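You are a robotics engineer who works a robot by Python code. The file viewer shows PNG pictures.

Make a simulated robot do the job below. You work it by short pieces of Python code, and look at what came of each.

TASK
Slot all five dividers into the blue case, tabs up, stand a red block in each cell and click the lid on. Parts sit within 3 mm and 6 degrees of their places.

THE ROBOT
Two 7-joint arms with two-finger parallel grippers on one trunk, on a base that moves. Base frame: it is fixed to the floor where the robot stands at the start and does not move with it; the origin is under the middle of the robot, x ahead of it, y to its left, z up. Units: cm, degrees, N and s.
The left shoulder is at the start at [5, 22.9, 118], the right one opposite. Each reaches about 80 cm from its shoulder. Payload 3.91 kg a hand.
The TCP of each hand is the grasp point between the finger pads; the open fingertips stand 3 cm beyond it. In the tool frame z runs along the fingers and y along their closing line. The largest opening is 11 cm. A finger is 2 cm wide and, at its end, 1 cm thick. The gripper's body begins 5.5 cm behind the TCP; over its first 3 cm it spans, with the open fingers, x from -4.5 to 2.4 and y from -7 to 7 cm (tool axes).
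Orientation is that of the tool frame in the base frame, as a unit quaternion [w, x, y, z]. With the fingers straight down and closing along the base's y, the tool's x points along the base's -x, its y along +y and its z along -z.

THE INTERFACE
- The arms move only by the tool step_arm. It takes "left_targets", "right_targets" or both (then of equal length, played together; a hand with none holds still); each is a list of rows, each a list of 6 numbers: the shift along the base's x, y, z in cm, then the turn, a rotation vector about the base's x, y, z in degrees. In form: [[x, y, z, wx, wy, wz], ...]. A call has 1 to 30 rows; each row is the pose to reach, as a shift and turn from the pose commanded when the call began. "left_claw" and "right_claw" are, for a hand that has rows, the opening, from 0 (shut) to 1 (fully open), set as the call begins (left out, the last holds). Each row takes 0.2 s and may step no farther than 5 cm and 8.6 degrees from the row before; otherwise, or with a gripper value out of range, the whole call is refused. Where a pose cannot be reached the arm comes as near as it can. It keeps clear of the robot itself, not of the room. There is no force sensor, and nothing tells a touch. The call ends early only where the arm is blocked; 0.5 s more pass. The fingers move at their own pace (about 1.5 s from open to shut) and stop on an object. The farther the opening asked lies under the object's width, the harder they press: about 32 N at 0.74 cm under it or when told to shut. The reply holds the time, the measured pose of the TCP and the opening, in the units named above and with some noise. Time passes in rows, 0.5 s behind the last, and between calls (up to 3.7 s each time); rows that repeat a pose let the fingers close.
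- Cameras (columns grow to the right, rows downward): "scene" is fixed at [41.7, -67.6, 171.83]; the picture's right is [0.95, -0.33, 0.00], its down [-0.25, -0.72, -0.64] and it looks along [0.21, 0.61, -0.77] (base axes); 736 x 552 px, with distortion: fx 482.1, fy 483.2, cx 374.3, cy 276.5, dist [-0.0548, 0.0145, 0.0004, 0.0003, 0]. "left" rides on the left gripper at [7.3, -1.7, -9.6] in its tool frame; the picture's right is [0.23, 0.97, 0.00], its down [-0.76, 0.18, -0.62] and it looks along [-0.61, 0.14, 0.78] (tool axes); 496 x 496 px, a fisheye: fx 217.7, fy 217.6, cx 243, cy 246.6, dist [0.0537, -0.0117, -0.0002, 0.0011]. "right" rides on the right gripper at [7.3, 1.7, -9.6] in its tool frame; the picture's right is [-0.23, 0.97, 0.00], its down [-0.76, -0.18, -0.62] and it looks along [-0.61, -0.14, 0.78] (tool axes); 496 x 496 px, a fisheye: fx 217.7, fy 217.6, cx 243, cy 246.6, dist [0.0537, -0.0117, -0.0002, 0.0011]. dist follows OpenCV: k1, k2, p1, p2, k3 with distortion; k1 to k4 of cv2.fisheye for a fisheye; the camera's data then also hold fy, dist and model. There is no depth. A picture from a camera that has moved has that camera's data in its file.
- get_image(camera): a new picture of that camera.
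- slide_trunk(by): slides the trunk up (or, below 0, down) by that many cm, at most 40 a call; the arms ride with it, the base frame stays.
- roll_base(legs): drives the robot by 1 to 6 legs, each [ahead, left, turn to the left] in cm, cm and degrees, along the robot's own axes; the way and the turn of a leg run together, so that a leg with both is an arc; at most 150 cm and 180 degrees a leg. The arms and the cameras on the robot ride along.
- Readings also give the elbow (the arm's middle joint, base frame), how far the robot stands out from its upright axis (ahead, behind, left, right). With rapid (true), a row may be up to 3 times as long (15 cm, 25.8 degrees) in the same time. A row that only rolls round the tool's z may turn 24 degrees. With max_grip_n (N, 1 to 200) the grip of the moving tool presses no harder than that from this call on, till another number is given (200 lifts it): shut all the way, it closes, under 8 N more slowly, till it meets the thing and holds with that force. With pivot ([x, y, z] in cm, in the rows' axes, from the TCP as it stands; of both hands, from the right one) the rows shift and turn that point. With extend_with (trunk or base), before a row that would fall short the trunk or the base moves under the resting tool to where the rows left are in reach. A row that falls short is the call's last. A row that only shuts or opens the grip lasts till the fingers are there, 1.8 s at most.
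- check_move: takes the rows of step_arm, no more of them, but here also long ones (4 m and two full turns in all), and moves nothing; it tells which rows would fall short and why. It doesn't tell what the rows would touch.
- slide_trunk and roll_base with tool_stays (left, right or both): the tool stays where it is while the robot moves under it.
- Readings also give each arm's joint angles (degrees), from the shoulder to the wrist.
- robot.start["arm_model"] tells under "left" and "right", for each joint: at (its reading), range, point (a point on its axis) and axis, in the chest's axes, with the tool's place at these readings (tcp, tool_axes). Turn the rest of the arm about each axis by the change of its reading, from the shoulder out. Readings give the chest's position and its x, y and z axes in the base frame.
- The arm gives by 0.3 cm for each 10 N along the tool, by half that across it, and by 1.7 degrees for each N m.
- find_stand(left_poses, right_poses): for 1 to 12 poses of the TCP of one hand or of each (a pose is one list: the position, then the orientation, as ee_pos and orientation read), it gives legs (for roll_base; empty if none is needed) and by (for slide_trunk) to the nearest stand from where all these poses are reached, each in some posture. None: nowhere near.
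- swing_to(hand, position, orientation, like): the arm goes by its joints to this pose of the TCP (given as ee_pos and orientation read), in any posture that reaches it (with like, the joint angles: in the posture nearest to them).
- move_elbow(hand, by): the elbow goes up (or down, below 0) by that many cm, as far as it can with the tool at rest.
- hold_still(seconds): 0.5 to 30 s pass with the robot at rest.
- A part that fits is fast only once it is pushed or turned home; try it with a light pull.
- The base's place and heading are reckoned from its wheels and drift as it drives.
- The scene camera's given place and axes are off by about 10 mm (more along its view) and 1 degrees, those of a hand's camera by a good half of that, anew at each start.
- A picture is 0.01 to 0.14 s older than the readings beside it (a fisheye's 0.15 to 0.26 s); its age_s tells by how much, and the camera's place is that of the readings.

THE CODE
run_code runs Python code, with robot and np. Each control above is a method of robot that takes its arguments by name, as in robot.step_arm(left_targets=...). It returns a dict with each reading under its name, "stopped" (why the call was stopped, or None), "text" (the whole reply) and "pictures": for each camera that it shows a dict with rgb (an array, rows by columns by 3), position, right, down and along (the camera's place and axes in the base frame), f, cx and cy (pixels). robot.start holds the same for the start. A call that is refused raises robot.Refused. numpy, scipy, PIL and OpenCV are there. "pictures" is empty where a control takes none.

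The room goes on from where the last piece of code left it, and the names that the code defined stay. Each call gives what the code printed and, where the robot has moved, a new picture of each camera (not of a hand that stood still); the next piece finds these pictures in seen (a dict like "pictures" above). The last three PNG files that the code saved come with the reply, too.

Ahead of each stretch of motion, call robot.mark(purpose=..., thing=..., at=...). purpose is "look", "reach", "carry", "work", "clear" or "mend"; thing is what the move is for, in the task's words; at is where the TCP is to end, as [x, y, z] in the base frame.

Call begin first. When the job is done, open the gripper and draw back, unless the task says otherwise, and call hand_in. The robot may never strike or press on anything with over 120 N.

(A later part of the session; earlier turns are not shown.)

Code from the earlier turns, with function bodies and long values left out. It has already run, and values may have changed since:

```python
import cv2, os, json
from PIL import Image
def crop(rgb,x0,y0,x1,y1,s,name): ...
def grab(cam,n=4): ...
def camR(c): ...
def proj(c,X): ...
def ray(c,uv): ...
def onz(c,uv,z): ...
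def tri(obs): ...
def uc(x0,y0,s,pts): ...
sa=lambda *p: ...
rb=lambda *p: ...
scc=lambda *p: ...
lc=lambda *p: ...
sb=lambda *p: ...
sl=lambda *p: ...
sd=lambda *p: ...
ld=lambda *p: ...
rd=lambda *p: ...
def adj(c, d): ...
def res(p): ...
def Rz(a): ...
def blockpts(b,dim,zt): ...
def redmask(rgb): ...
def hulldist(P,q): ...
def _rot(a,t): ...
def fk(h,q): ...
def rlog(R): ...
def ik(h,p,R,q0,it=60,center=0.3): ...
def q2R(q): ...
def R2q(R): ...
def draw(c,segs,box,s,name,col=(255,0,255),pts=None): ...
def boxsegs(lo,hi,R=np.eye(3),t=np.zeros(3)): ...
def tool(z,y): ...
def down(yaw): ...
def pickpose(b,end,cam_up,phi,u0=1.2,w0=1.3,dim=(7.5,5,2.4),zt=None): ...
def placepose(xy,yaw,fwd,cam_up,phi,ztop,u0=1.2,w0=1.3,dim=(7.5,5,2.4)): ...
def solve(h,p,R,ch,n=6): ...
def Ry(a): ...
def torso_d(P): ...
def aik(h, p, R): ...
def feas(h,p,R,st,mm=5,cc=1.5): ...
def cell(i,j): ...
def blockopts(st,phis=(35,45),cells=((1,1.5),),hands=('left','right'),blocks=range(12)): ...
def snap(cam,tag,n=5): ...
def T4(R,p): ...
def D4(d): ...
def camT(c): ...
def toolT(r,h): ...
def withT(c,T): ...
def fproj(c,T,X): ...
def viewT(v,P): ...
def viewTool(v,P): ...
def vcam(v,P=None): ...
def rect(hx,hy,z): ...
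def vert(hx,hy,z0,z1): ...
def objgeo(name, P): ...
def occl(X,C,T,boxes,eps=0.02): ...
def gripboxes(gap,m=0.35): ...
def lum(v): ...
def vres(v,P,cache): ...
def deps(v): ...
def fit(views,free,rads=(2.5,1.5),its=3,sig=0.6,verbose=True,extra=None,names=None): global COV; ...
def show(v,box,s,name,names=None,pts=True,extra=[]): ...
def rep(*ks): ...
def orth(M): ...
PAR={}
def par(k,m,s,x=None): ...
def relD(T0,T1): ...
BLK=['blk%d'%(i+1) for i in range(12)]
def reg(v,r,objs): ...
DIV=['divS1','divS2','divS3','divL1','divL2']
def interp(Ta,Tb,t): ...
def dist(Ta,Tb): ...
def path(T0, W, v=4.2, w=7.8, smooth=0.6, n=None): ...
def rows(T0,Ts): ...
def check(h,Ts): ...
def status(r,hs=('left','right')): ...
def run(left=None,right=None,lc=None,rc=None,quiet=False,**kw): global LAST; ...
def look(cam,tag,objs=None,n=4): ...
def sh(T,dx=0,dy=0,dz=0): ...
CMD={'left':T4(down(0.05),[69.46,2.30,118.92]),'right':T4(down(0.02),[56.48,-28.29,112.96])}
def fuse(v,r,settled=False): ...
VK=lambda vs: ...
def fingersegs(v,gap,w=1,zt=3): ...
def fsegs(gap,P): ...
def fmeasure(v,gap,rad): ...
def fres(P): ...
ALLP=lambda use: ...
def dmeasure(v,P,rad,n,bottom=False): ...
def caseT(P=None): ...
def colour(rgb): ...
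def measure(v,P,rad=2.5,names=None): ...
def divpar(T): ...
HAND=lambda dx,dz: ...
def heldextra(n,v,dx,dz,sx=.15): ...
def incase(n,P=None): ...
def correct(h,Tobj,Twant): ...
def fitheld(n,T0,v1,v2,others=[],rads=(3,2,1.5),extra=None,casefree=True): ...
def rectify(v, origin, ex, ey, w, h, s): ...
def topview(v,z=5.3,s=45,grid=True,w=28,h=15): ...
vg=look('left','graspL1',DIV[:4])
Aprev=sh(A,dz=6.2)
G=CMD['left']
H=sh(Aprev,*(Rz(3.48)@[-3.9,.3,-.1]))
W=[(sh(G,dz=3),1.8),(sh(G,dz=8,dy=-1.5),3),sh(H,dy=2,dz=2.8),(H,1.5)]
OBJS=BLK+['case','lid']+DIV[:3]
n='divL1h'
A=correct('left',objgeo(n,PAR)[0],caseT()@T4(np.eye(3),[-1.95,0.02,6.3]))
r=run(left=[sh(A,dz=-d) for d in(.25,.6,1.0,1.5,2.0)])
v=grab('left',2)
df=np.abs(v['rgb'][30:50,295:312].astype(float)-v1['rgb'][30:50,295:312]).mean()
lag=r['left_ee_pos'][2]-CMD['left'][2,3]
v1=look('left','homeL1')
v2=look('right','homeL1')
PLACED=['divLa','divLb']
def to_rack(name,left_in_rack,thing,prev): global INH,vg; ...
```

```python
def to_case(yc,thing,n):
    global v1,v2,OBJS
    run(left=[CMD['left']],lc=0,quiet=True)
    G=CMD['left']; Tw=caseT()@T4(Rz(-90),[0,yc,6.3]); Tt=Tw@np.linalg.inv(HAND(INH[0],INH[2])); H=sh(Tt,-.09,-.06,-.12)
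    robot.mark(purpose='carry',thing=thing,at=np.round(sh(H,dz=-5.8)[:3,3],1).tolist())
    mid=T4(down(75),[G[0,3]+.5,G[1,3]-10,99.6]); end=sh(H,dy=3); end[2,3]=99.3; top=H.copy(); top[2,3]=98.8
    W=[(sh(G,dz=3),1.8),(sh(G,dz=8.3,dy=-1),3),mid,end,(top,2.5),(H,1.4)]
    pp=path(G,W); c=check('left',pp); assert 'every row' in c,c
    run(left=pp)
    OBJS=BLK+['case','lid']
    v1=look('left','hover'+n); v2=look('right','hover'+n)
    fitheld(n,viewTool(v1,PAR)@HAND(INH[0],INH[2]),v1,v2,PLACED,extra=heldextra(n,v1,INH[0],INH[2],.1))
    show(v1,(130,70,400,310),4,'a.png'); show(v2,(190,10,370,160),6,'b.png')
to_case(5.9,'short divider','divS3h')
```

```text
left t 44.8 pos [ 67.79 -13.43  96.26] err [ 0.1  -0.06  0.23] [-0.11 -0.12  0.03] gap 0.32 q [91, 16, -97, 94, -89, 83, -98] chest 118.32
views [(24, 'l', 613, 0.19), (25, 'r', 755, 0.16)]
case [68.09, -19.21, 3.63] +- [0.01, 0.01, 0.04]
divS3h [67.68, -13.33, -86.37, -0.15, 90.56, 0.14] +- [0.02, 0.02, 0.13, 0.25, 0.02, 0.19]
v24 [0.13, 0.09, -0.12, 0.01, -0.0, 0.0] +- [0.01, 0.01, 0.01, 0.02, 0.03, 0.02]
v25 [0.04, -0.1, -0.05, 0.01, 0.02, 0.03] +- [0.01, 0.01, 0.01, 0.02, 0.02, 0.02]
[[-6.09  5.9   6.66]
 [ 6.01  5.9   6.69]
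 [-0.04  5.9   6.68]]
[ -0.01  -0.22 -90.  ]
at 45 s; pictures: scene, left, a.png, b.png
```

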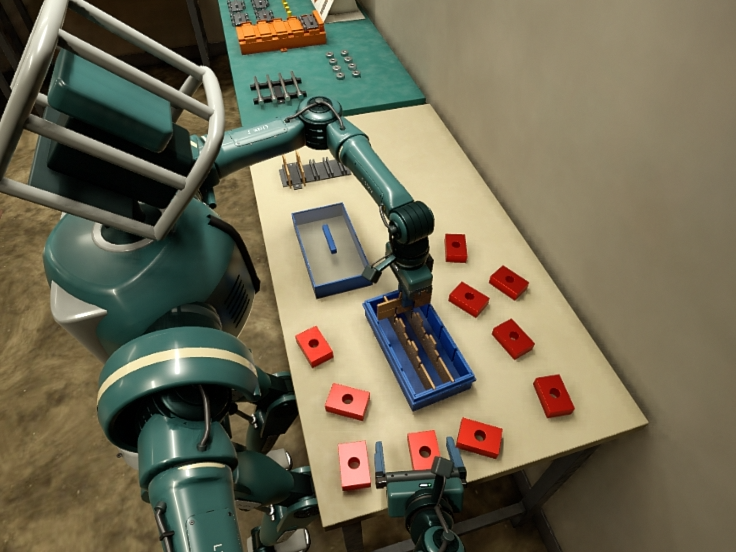

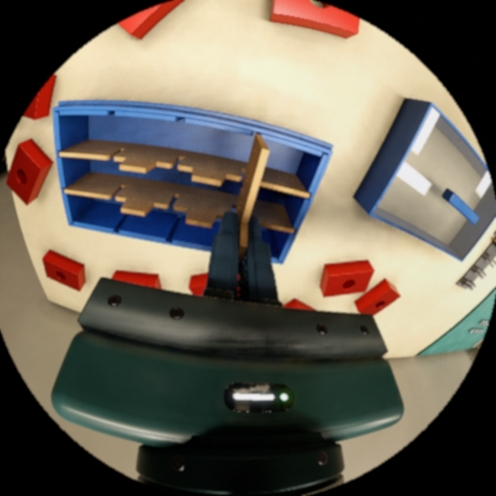

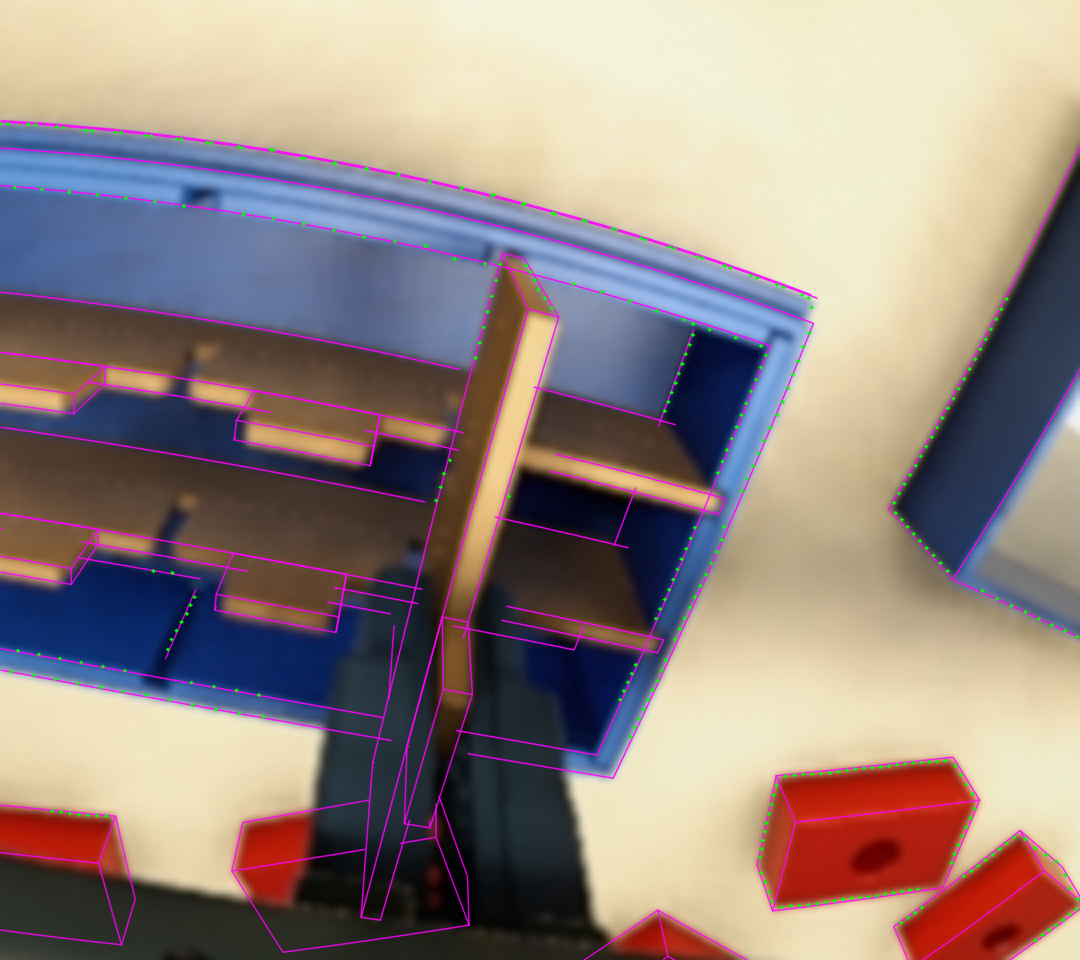

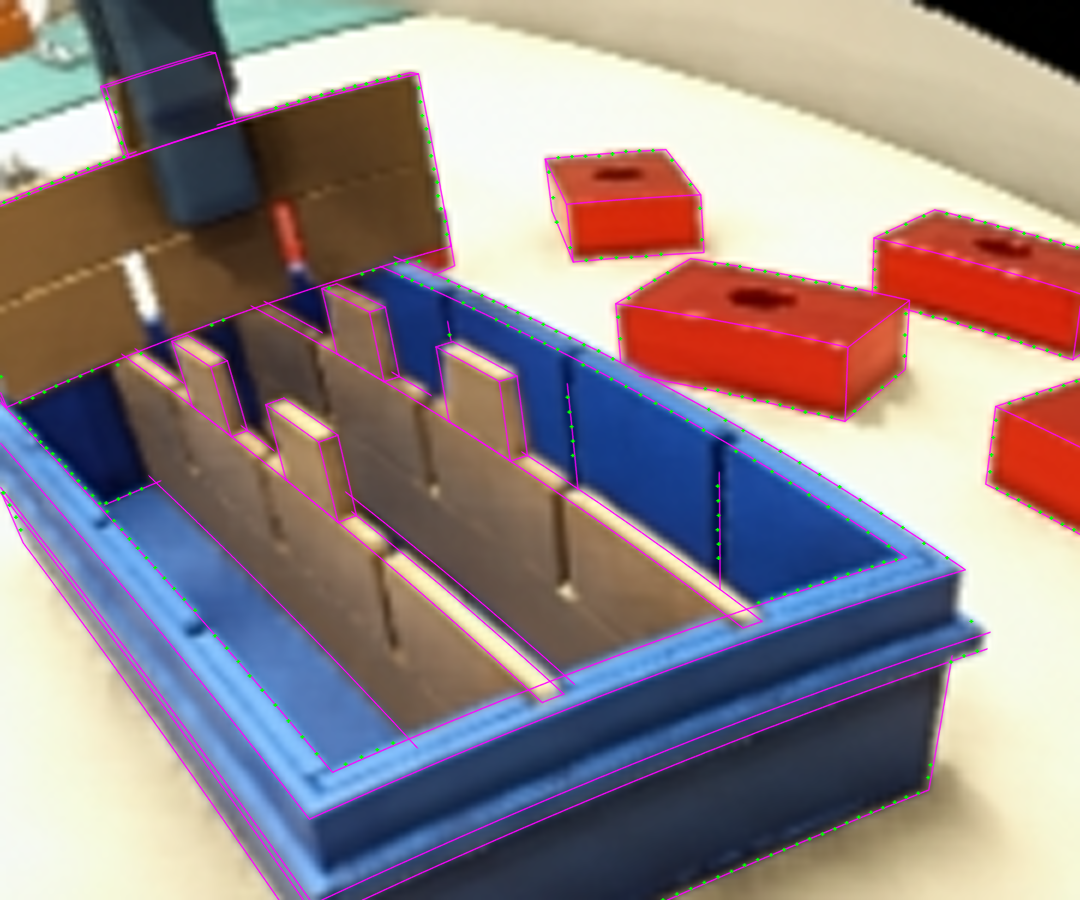

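```python
def insert_short(n,yc,thing):
    global v1,v2
    h=incase(n)[0][2,2]; A=correct('left',objgeo(n,PAR)[0],caseT()@T4(Rz(-90),[0,yc,h])); ref=v1['rgb'].astype(float)
    robot.mark(purpose='work',thing=thing,at=np.round(sh(A,dz=.5-h)[:3,3],1).tolist())
    at=lambda z:sh(A,dz=z-h)
    for zs in([h-.35,5.7,5.3,4.9,4.5],[3.9,3.3,2.8,2.4,2.0]):
        r=run(left=[at(z) for z in zs]); lag=r['left_ee_pos'][2]-CMD['left'][2,3]
        v=grab('left',2); df=np.abs(v['rgb'][150:165,258:268].astype(float)-ref[150:165,258:268]).mean(); print(round(df,1),round(lag,2))
        assert lag<.5 and df<20
    run(left=[at(z) for z in(1.4,.9,.5,.25,.1,.1)])
    v1=look('left','home'+n); v2=look('right','home'+n); print(v1['T'][:3,3],CMD['left'][:3,3])
    m=n[:-1]+'p'; fitheld(m,caseT()@T4(Rz(-90),[0,yc,.5]),v1,v2,PLACED); PLACED.append(m)
    Image.fromarray(topview(v1)).save('a.png'); show(v2,(170,10,370,160),6,'b.png',pts=False)
insert_short('divS3h',5.9,'short divider into its grooves')
```

```text
left t 46.1 pos [ 67.81 -13.44  93.94] err [ 0.07 -0.06  0.09] [-0.25 -0.26  0.02] gap 0.32 q [89, 16, -99, 94, -91, 81, -98] chest 118.32
2.9 0.09
left t 47.4 pos [ 67.9  -13.38  91.35] err [ 0.16  0.   -0.  ] [-0.14 -0.26  0.02] gap 0.32 q [87, 15, -100, 92, -94, 79, -98] chest 118.32
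12.7 -0.0
left t 48.7 pos [ 67.79 -13.38  90.31] err [0.05 0.   0.86] [-0.14 -0.26  0.02] gap 0.32 q [87, 14, -102, 92, -94, 77, -98] chest 118.2
[ 67.87 -13.36  90.24] [ 67.74 -13.38  89.45]
views [(26, 'l', 332, 0.22), (27, 'r', 681, 0.14)]
case [68.1, -19.21, 3.57] +- [0.01, 0.01, 0.05]
divS3p [67.72, -13.34, -86.22, -0.42, 84.49, 0.01] +- [0.3, 0.09, 0.51, 0.71, 0.46, 0.99]
v26 [0.17, 0.07, 0.06, 0.01, 0.0, -0.02] +- [0.01, 0.02, 0.01, 0.03, 0.03, 0.03]
v27 [0.06, -0.11, -0.1, 0.02, 0.07, -0.0] +- [0.01, 0.01, 0.01, 0.02, 0.02, 0.02]
[[-6.07  5.86  0.6 ]
 [ 6.04  5.91  0.6 ]
 [-0.02  5.89  0.6 ]]
[ -0.32  -0.34 -89.79]
at 49 s; pictures: scene, left, a.png, b.png
```

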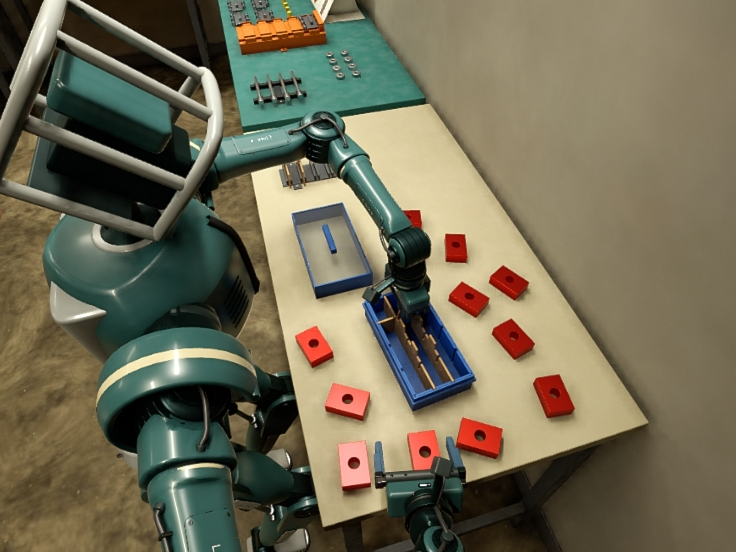

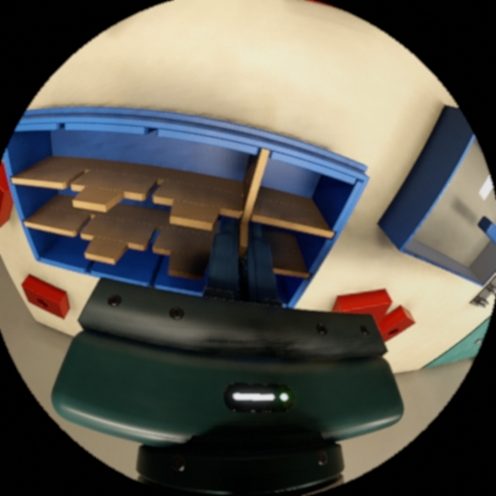

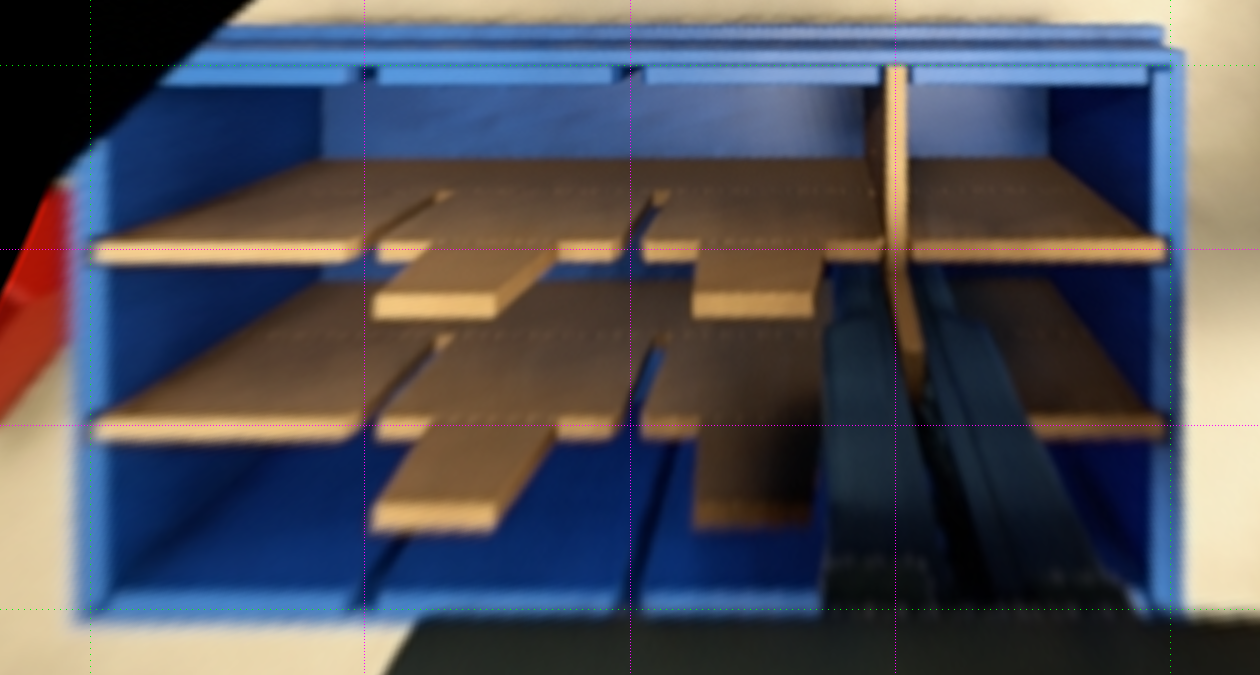

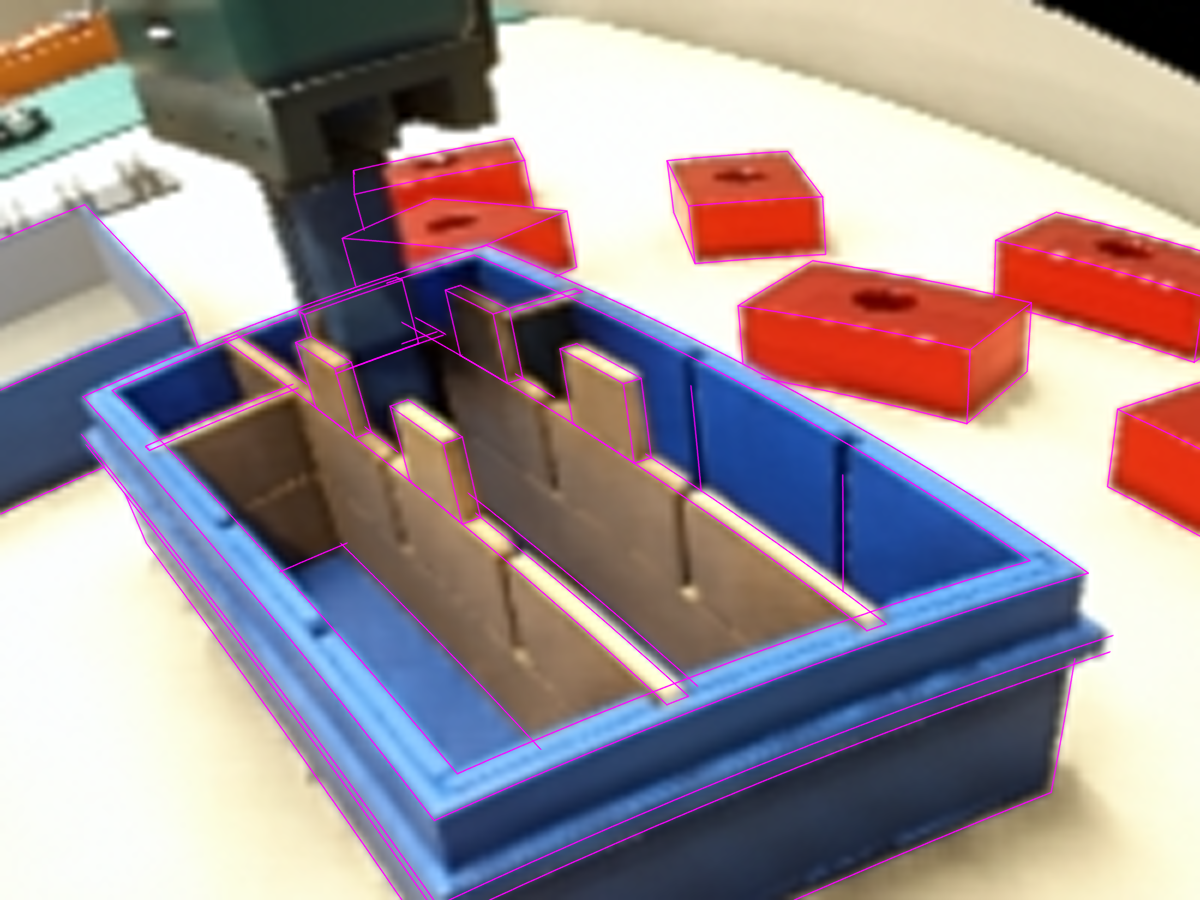

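```python
PAR['divS3p'][:]=divpar(caseT()@T4(Rz(-90),[0,5.9,.5]))
to_rack('divS2',DIV[:2],'second short divider','short divider')
os.replace('a.png','c.png')
assert abs(INH[1])<.35 and abs(INH[0])<.4
to_case(0,'second short divider','divS2h')
```

```text
left t 54.3 pos [59.04 46.04 90.4 ] err [ 0.25 -0.05  0.1 ] [-0.24  0.09 -0.22] gap 2.22 q [84, 91, -101, 83, -88, 73, -101] chest 118.52
views [(28, 'l', 55, 0.74)]
[59.14 46.07 90.47] [-0.01  0.2   5.88] [-0.14  0.07 -0.12]
left t 60.1 pos [ 68.09 -19.31  95.99] err [ 0.08 -0.04  0.05] [-0.    0.11 -0.02] gap 0.32 q [87, 5, -93, 84, -92, 86, -97] chest 118.57
views [(29, 'l', 663, 0.18), (30, 'r', 714, 0.16)]
case [68.08, -19.22, 3.61] +- [0.01, 0.01, 0.04]
divS2h [67.86, -19.21, -86.39, -0.25, 90.15, 0.07] +- [0.02, 0.02, 0.14, 0.2, 0.02, 0.18]
v29 [0.13, 0.06, -0.03, -0.02, 0.03, 0.01] +- [0.01, 0.01, 0.01, 0.02, 0.03, 0.02]
v30 [-0.02, -0.05, -0.01, 0.03, 0.02, -0.05] +- [0.01, 0.01, 0.01, 0.02, 0.02, 0.02]
[[-6.28  0.02  6.26]
 [ 5.83  0.02  6.27]
 [-0.23  0.02  6.27]]
[ -0.14  -0.25 -90.  ]
at 60 s; pictures: scene, left, c.png, a.png, b.png
```

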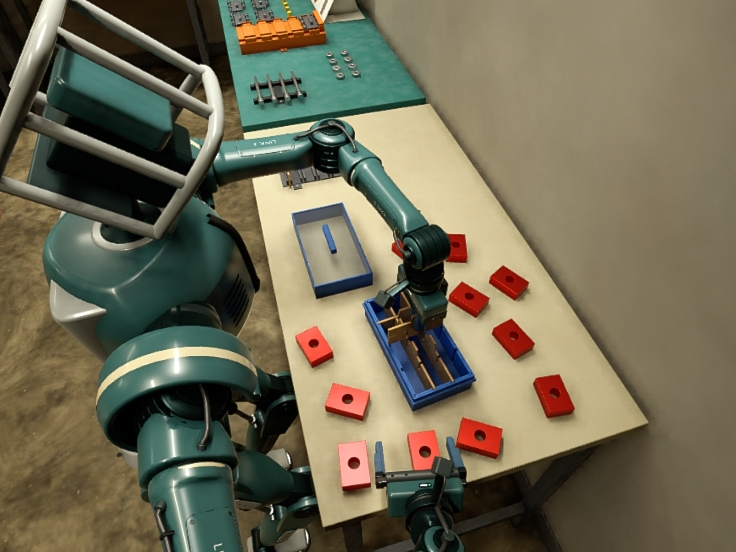

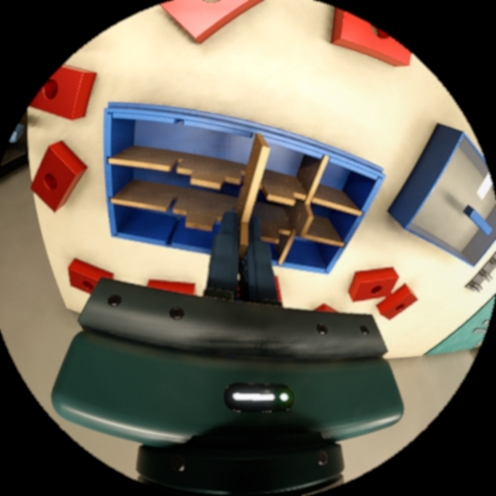

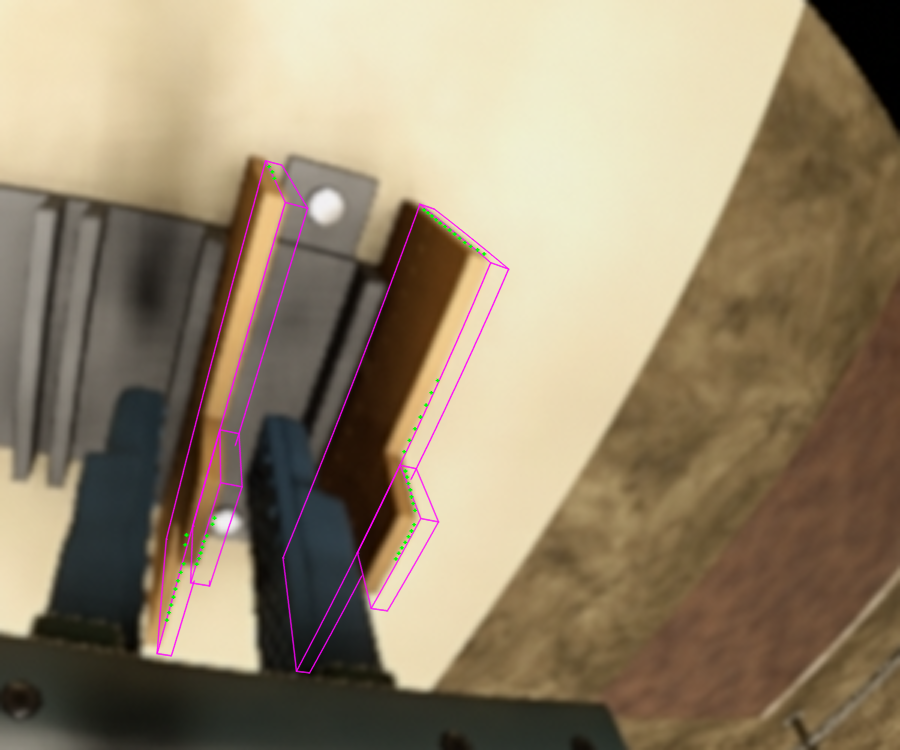

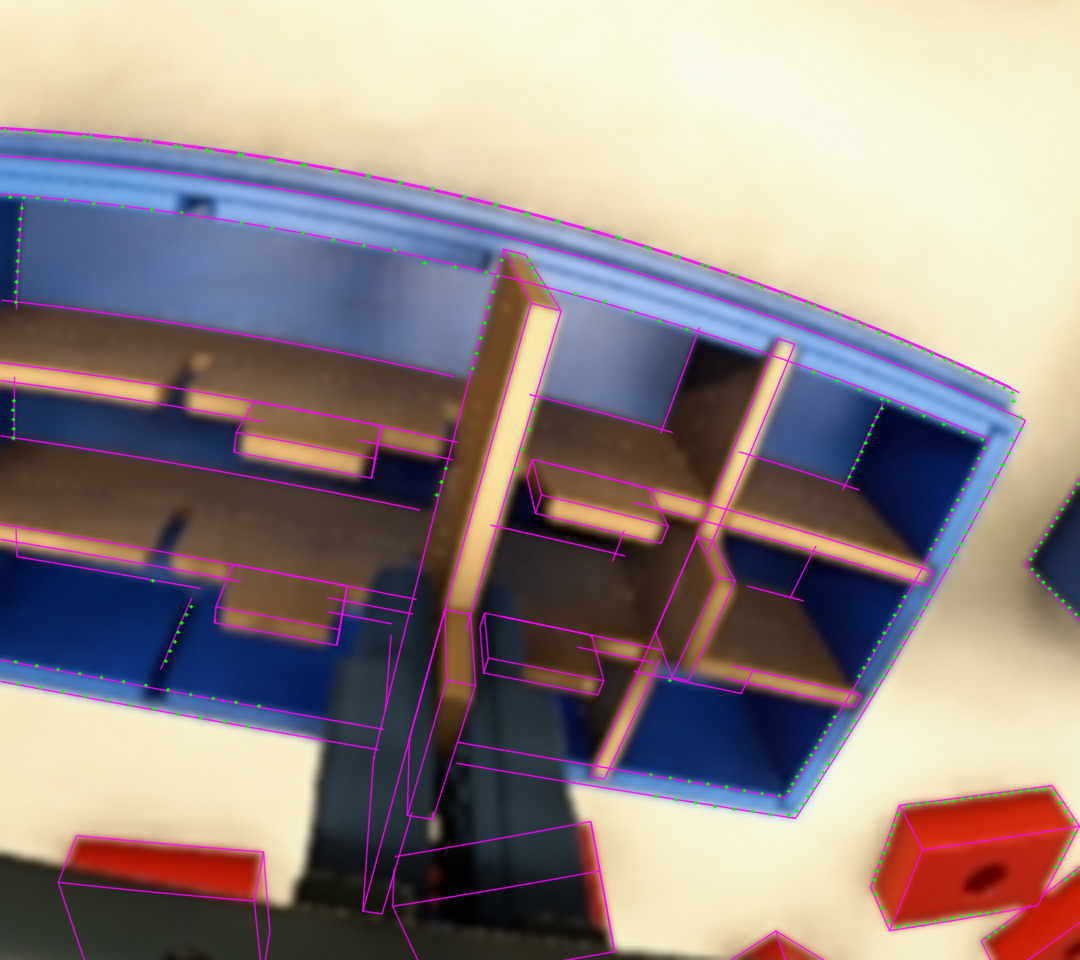

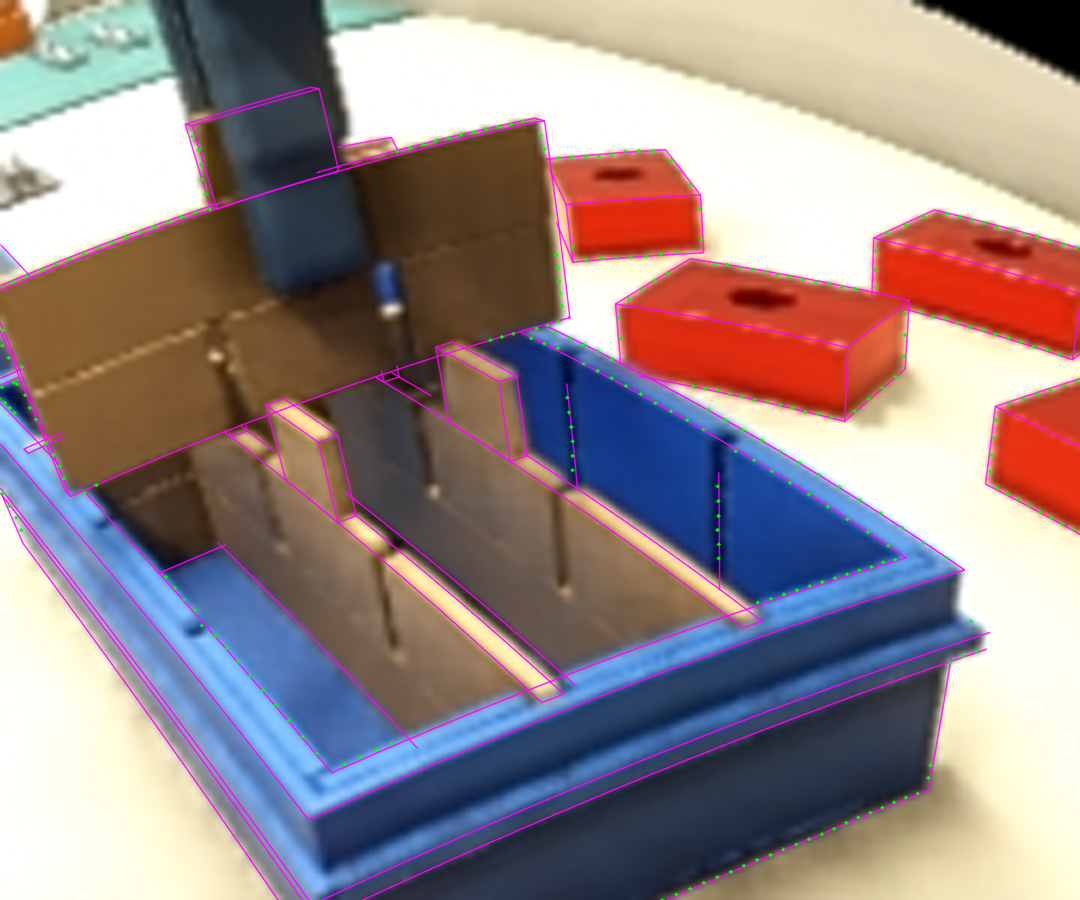

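```python
n='divS2h'
fitheld(n,objgeo(n,PAR)[0],v1,v2,PLACED,extra=heldextra(n,v1,.15,5.88,.3))
def insert_short(n,yc,thing):
    global v1,v2
    h=incase(n)[0][2,2]; A=correct('left',objgeo(n,PAR)[0],caseT()@T4(Rz(-90),[0.01,yc,h])); ref=v1['rgb'].astype(float)
    robot.mark(purpose='work',thing=thing,at=np.round(sh(A,dz=.5-h)[:3,3],1).tolist())
    at=lambda z:sh(A,dz=z-h)
    for zs in([h-.15,h-.35,5.65,5.3,4.9,4.5],[3.9,3.3,2.8,2.4,2.0]):
        r=run(left=[at(z) for z in zs]); lag=r['left_ee_pos'][2]-CMD['left'][2,3]
        v=grab('left',2); df=np.abs(v['rgb'][150:165,258:268].astype(float)-ref[150:165,258:268]).mean(); print(round(df,1),round(lag,2))
        assert lag<.5 and df<25
    run(left=[at(z) for z in(1.4,.9,.55,.3,.2,.2)])
    v1=look('left','home'+n); v2=look('right','home'+n); print(v1['T'][:3,3],CMD['left'][:3,3])
    m=n[:-1]+'p'; fitheld(m,caseT()@T4(Rz(-90),[0,yc,.5]),v1,v2,PLACED); PLACED.append(m); PAR[m][:]=divpar(caseT()@T4(Rz(-90),[0,yc,.5]))
    Image.fromarray(topview(v1)).save('a.png'); show(v2,(170,10,370,160),6,'b.png',pts=False)
assert abs(incase(n)[0][2,0]+.25)<.12
insert_short(n,0,'second short divider into its grooves')
```

```text
views [(29, 'l', 664, 0.18), (30, 'r', 713, 0.16)]
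case [68.08, -19.22, 3.61] +- [0.01, 0.01, 0.04]
divS2h [67.84, -19.22, -86.38, -0.26, 90.15, 0.07] +- [0.02, 0.02, 0.14, 0.2, 0.02, 0.18]
v29 [0.13, 0.06, -0.03, -0.02, 0.03, 0.01] +- [0.01, 0.01, 0.01, 0.02, 0.03, 0.02]
v30 [-0.02, -0.05, -0.01, 0.03, 0.02, -0.05] +- [0.01, 0.01, 0.01, 0.02, 0.02, 0.02]
[[-6.29  0.02  6.26]
 [ 5.82  0.02  6.27]
 [-0.24  0.02  6.27]]
[ -0.15  -0.26 -89.99]
left t 61.7 pos [ 68.42 -19.23  94.3 ] err [0.16 0.07 0.12] [-0.26  0.03 -0.01] gap 0.32 q [86, 5, -94, 83, -94, 85, -98] chest 118.57
2.7 0.12
left t 63.0 pos [ 68.32 -19.28  91.84] err [0.06 0.02 0.16] [-0.26  0.03 -0.01] gap 0.32 q [84, 5, -96, 82, -95, 83, -98] chest 118.57
17.3 0.16
left t 64.3 pos [ 68.3  -19.43  90.22] err [ 0.04 -0.13  0.34] [-0.26  0.15 -0.01] gap 0.32 q [82, 4, -97, 81, -96, 81, -99] chest 118.58
[ 68.4 -19.3  90.2] [ 68.26 -19.3   89.88]
views [(31, 'l', 408, 0.23), (32, 'r', 671, 0.15)]
case [68.11, -19.22, 3.64] +- [0.01, 0.01, 0.04]
divS2p [68.07, -19.27, -86.26, -0.52, 84.5, -0.15] +- [0.12, 0.06, 0.51, 0.56, 0.04, 0.49]
v31 [0.17, 0.11, 0.03, -0.01, 0.02, 0.01] +- [0.01, 0.01, 0.01, 0.03, 0.03, 0.02]
v32 [-0.02, -0.05, -0.02, 0.03, 0.02, -0.05] +- [0.01, 0.01, 0.01, 0.02, 0.02, 0.02]
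[[-6.1  -0.06  0.63]
 [ 6.01 -0.04  0.6 ]
 [-0.04 -0.05  0.62]]
[ -0.53  -0.29 -89.9 ]
at 64 s; pictures: scene, left, a.png, b.png
```

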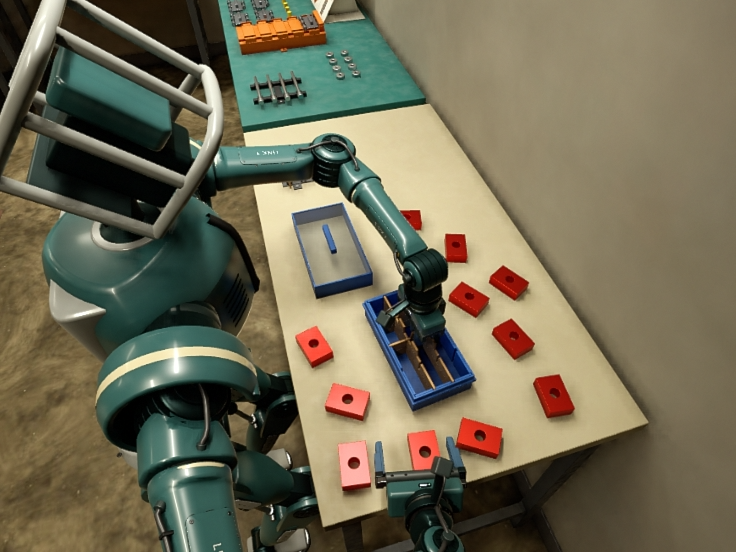

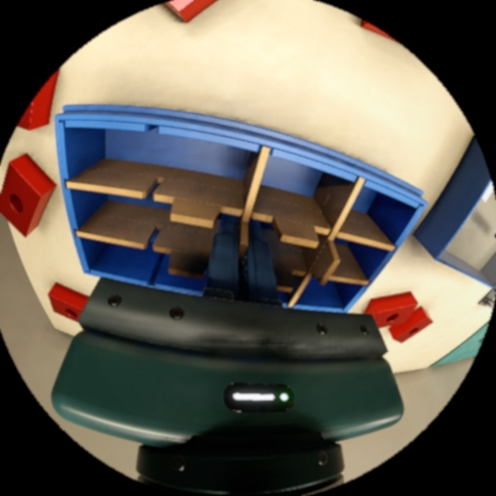

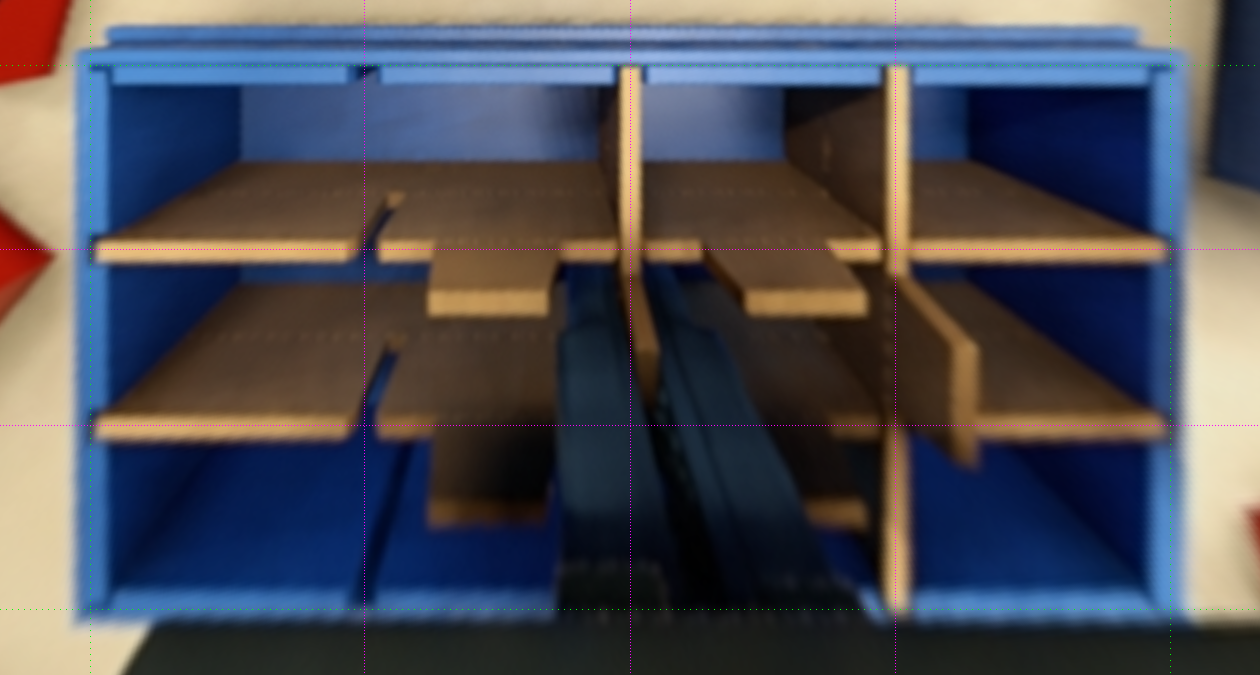

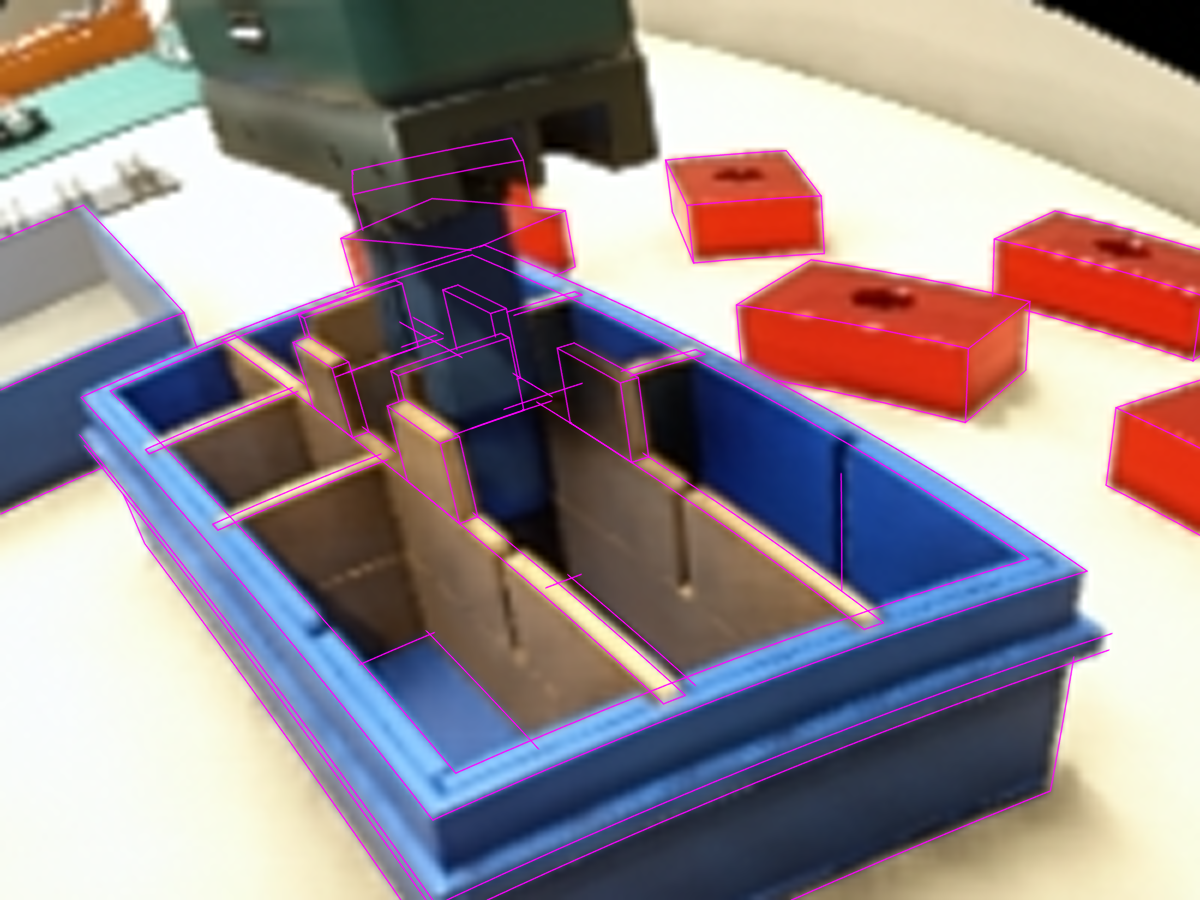

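```python
PAR['divS1'][0]+=.12
to_rack('divS1',DIV[:1],'third short divider','second short divider')
```

```text
left t 70.4 pos [55.07 46.24 90.45] err [ 0.15 -0.01  0.15] [ 0.    0.16 -0.05] gap 2.24 q [83, 98, -100, 89, -89, 72, -102] chest 118.4
views [(33, 'l', 50, 0.34)]
[55.   46.21 90.36] [-0.04 -0.07  5.77] [-0.11  0.16  0.04]
at 70 s; pictures: scene, left, a.png
```

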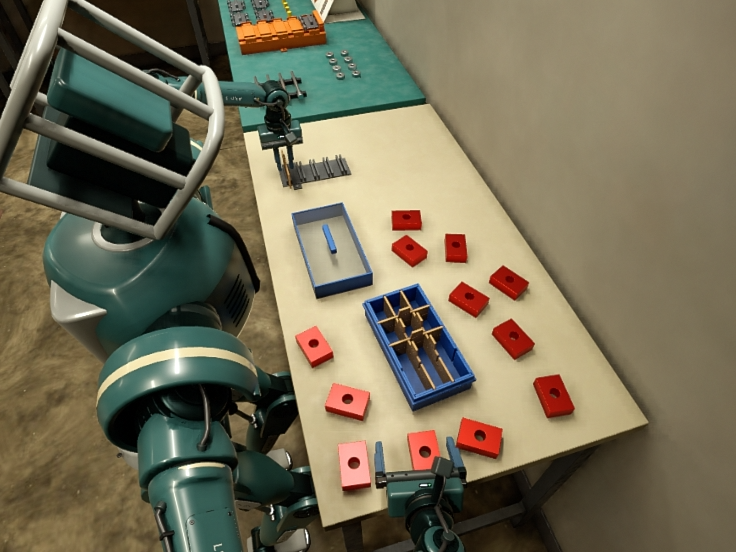

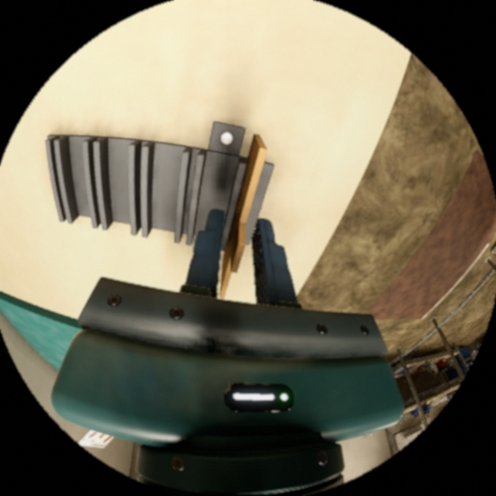

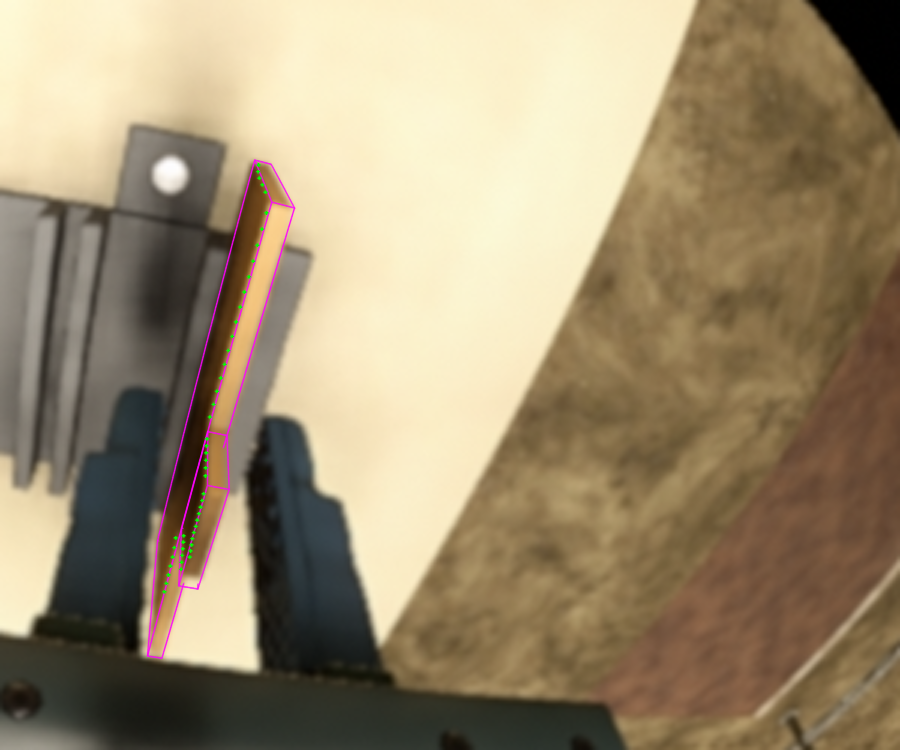

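```python
INH[0]+=.05
to_case(-5.9,'third short divider','divS1h')
n='divS1h'; fitheld(n,objgeo(n,PAR)[0],v1,v2,PLACED,extra=heldextra(n,v1,INH[0],INH[2],.3))
```

```text
left t 76.6 pos [ 68.48 -25.1   95.95] err [0.07 0.07 0.12] [ 0.   -0.11  0.15] gap 0.32 q [88, -6, -93, 72, -91, 86, -99] chest 118.18
views [(34, 'l', 667, 0.23), (35, 'r', 659, 0.17)]
case [68.08, -19.21, 3.57] +- [0.01, 0.01, 0.04]
divS1h [68.35, -25.07, -86.2, -0.32, 90.06, 0.14] +- [0.02, 0.02, 0.13, 0.2, 0.02, 0.19]
v34 [0.17, 0.07, 0.0, -0.02, 0.04, 0.06] +- [0.01, 0.01, 0.01, 0.02, 0.03, 0.02]
v35 [-0.02, -0.06, -0.02, 0.04, 0.02, -0.05] +- [0.01, 0.01, 0.01, 0.02, 0.02, 0.02]
[[-6.15 -5.89  6.16]
 [ 5.96 -5.84  6.19]
 [-0.1  -5.87  6.18]]
[ -0.14  -0.36 -89.77]
views [(34, 'l', 667, 0.23), (35, 'r', 660, 0.17)]
case [68.08, -19.21, 3.57] +- [0.01, 0.01, 0.04]
divS1h [68.35, -25.07, -86.2, -0.33, 90.06, 0.15] +- [0.02, 0.02, 0.13, 0.2, 0.02, 0.19]
v34 [0.18, 0.07, 0.0, -0.02, 0.04, 0.06] +- [0.01, 0.01, 0.01, 0.02, 0.03, 0.02]
v35 [-0.02, -0.06, -0.02, 0.04, 0.02, -0.05] +- [0.01, 0.01, 0.01, 0.02, 0.02, 0.02]
[[-6.15 -5.89  6.16]
 [ 5.96 -5.84  6.19]
 [-0.1  -5.87  6.17]]
[ -0.15  -0.38 -89.77]
at 77 s; pictures: scene, left, a.png, b.png
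```

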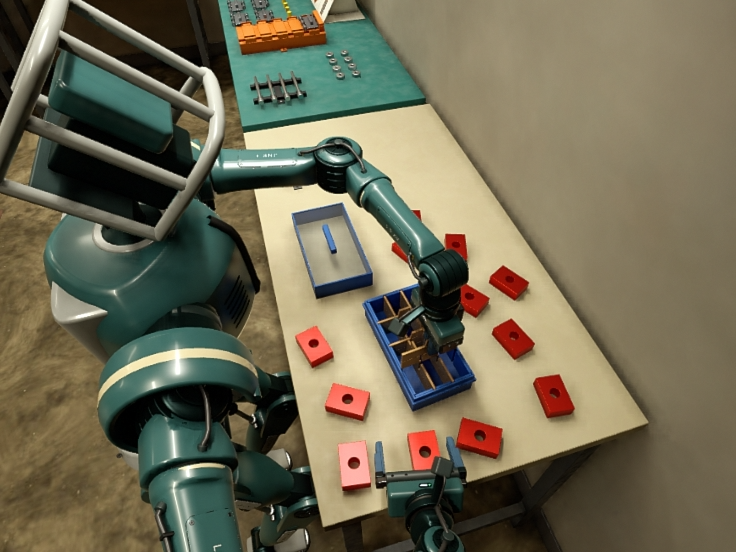

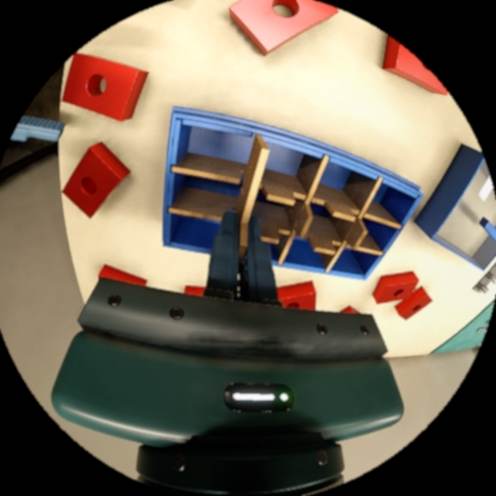

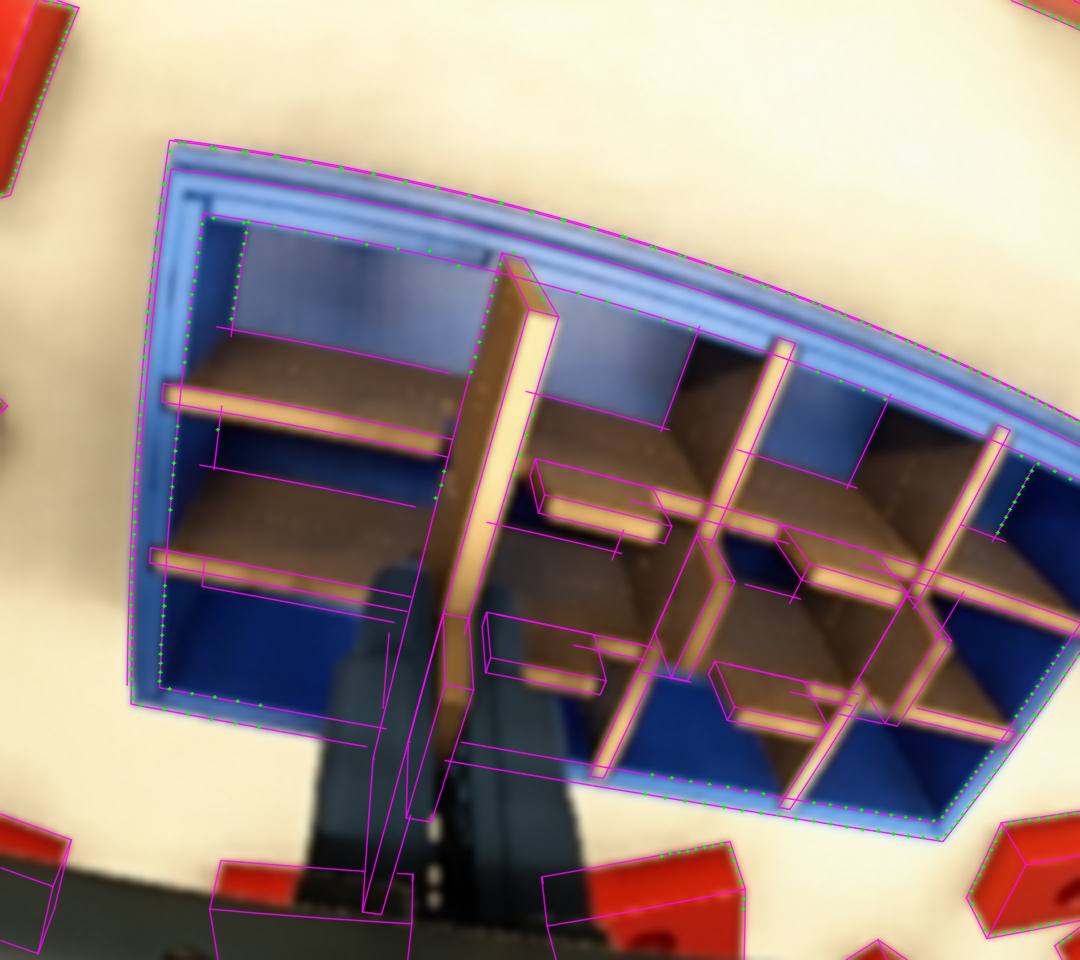

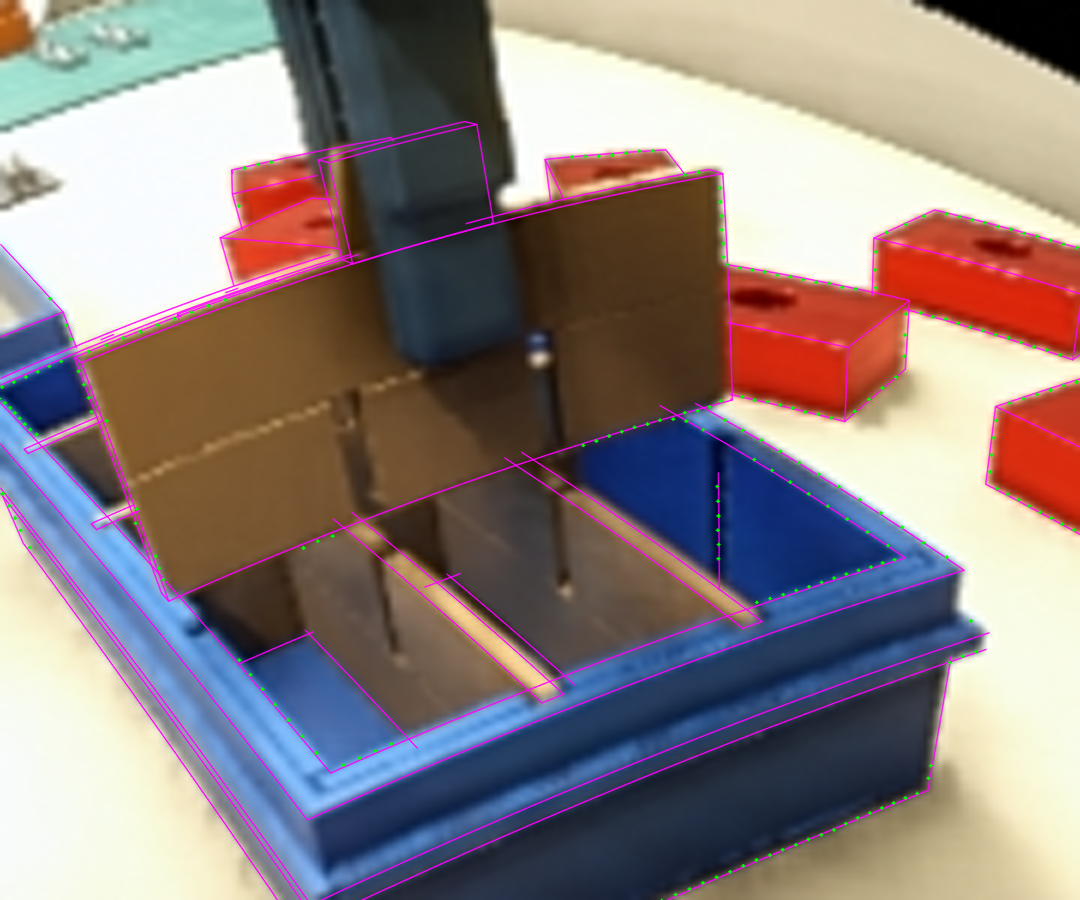

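```python
insert_short('divS1h',-5.9,'third short divider into its grooves')
```

```text
left t 78.3 pos [ 68.69 -25.24  94.22] err [ 0.15 -0.01  0.06] [-0.22  0.18 -0.2 ] gap 0.32 q [86, -6, -94, 70, -92, 85, -100] chest 118.18
12.4 0.06
left t 79.6 pos [ 68.7  -25.24  91.8 ] err [ 0.16 -0.01  0.14] [-0.22  0.18 -0.2 ] gap 0.32 q [84, -7, -96, 69, -94, 83, -101] chest 118.18
5.3 0.14
left t 80.9 pos [ 68.51 -25.25  90.43] err [-0.03 -0.02  0.57] [-0.09 -0.16 -0.2 ] gap 0.32 q [82, -7, -97, 68, -95, 82, -101] chest 118.18
[ 68.55 -25.14  90.37] [ 68.54 -25.23  89.86]
views [(36, 'l', 440, 0.27), (37, 'r', 604, 0.17)]
case [68.1, -19.23, 3.55] +- [0.01, 0.01, 0.05]
divS1p [68.45, -25.15, -86.35, -0.44, 84.48, -0.19] +- [0.3, 0.06, 0.57, 0.58, 0.05, 0.57]
v36 [0.07, 0.02, 0.15, 0.06, 0.01, 0.0] +- [0.01, 0.01, 0.01, 0.02, 0.03, 0.02]
v37 [-0.01, -0.06, -0.03, 0.03, 0.03, -0.05] +- [0.01, 0.01, 0.01, 0.02, 0.02, 0.02]
[[-6.07 -5.94  0.61]
 [ 6.04 -5.92  0.57]
 [-0.01 -5.93  0.59]]
[ -0.5  -0.2 -89.9]
at 81 s; pictures: scene, left, a.png, b.png
```

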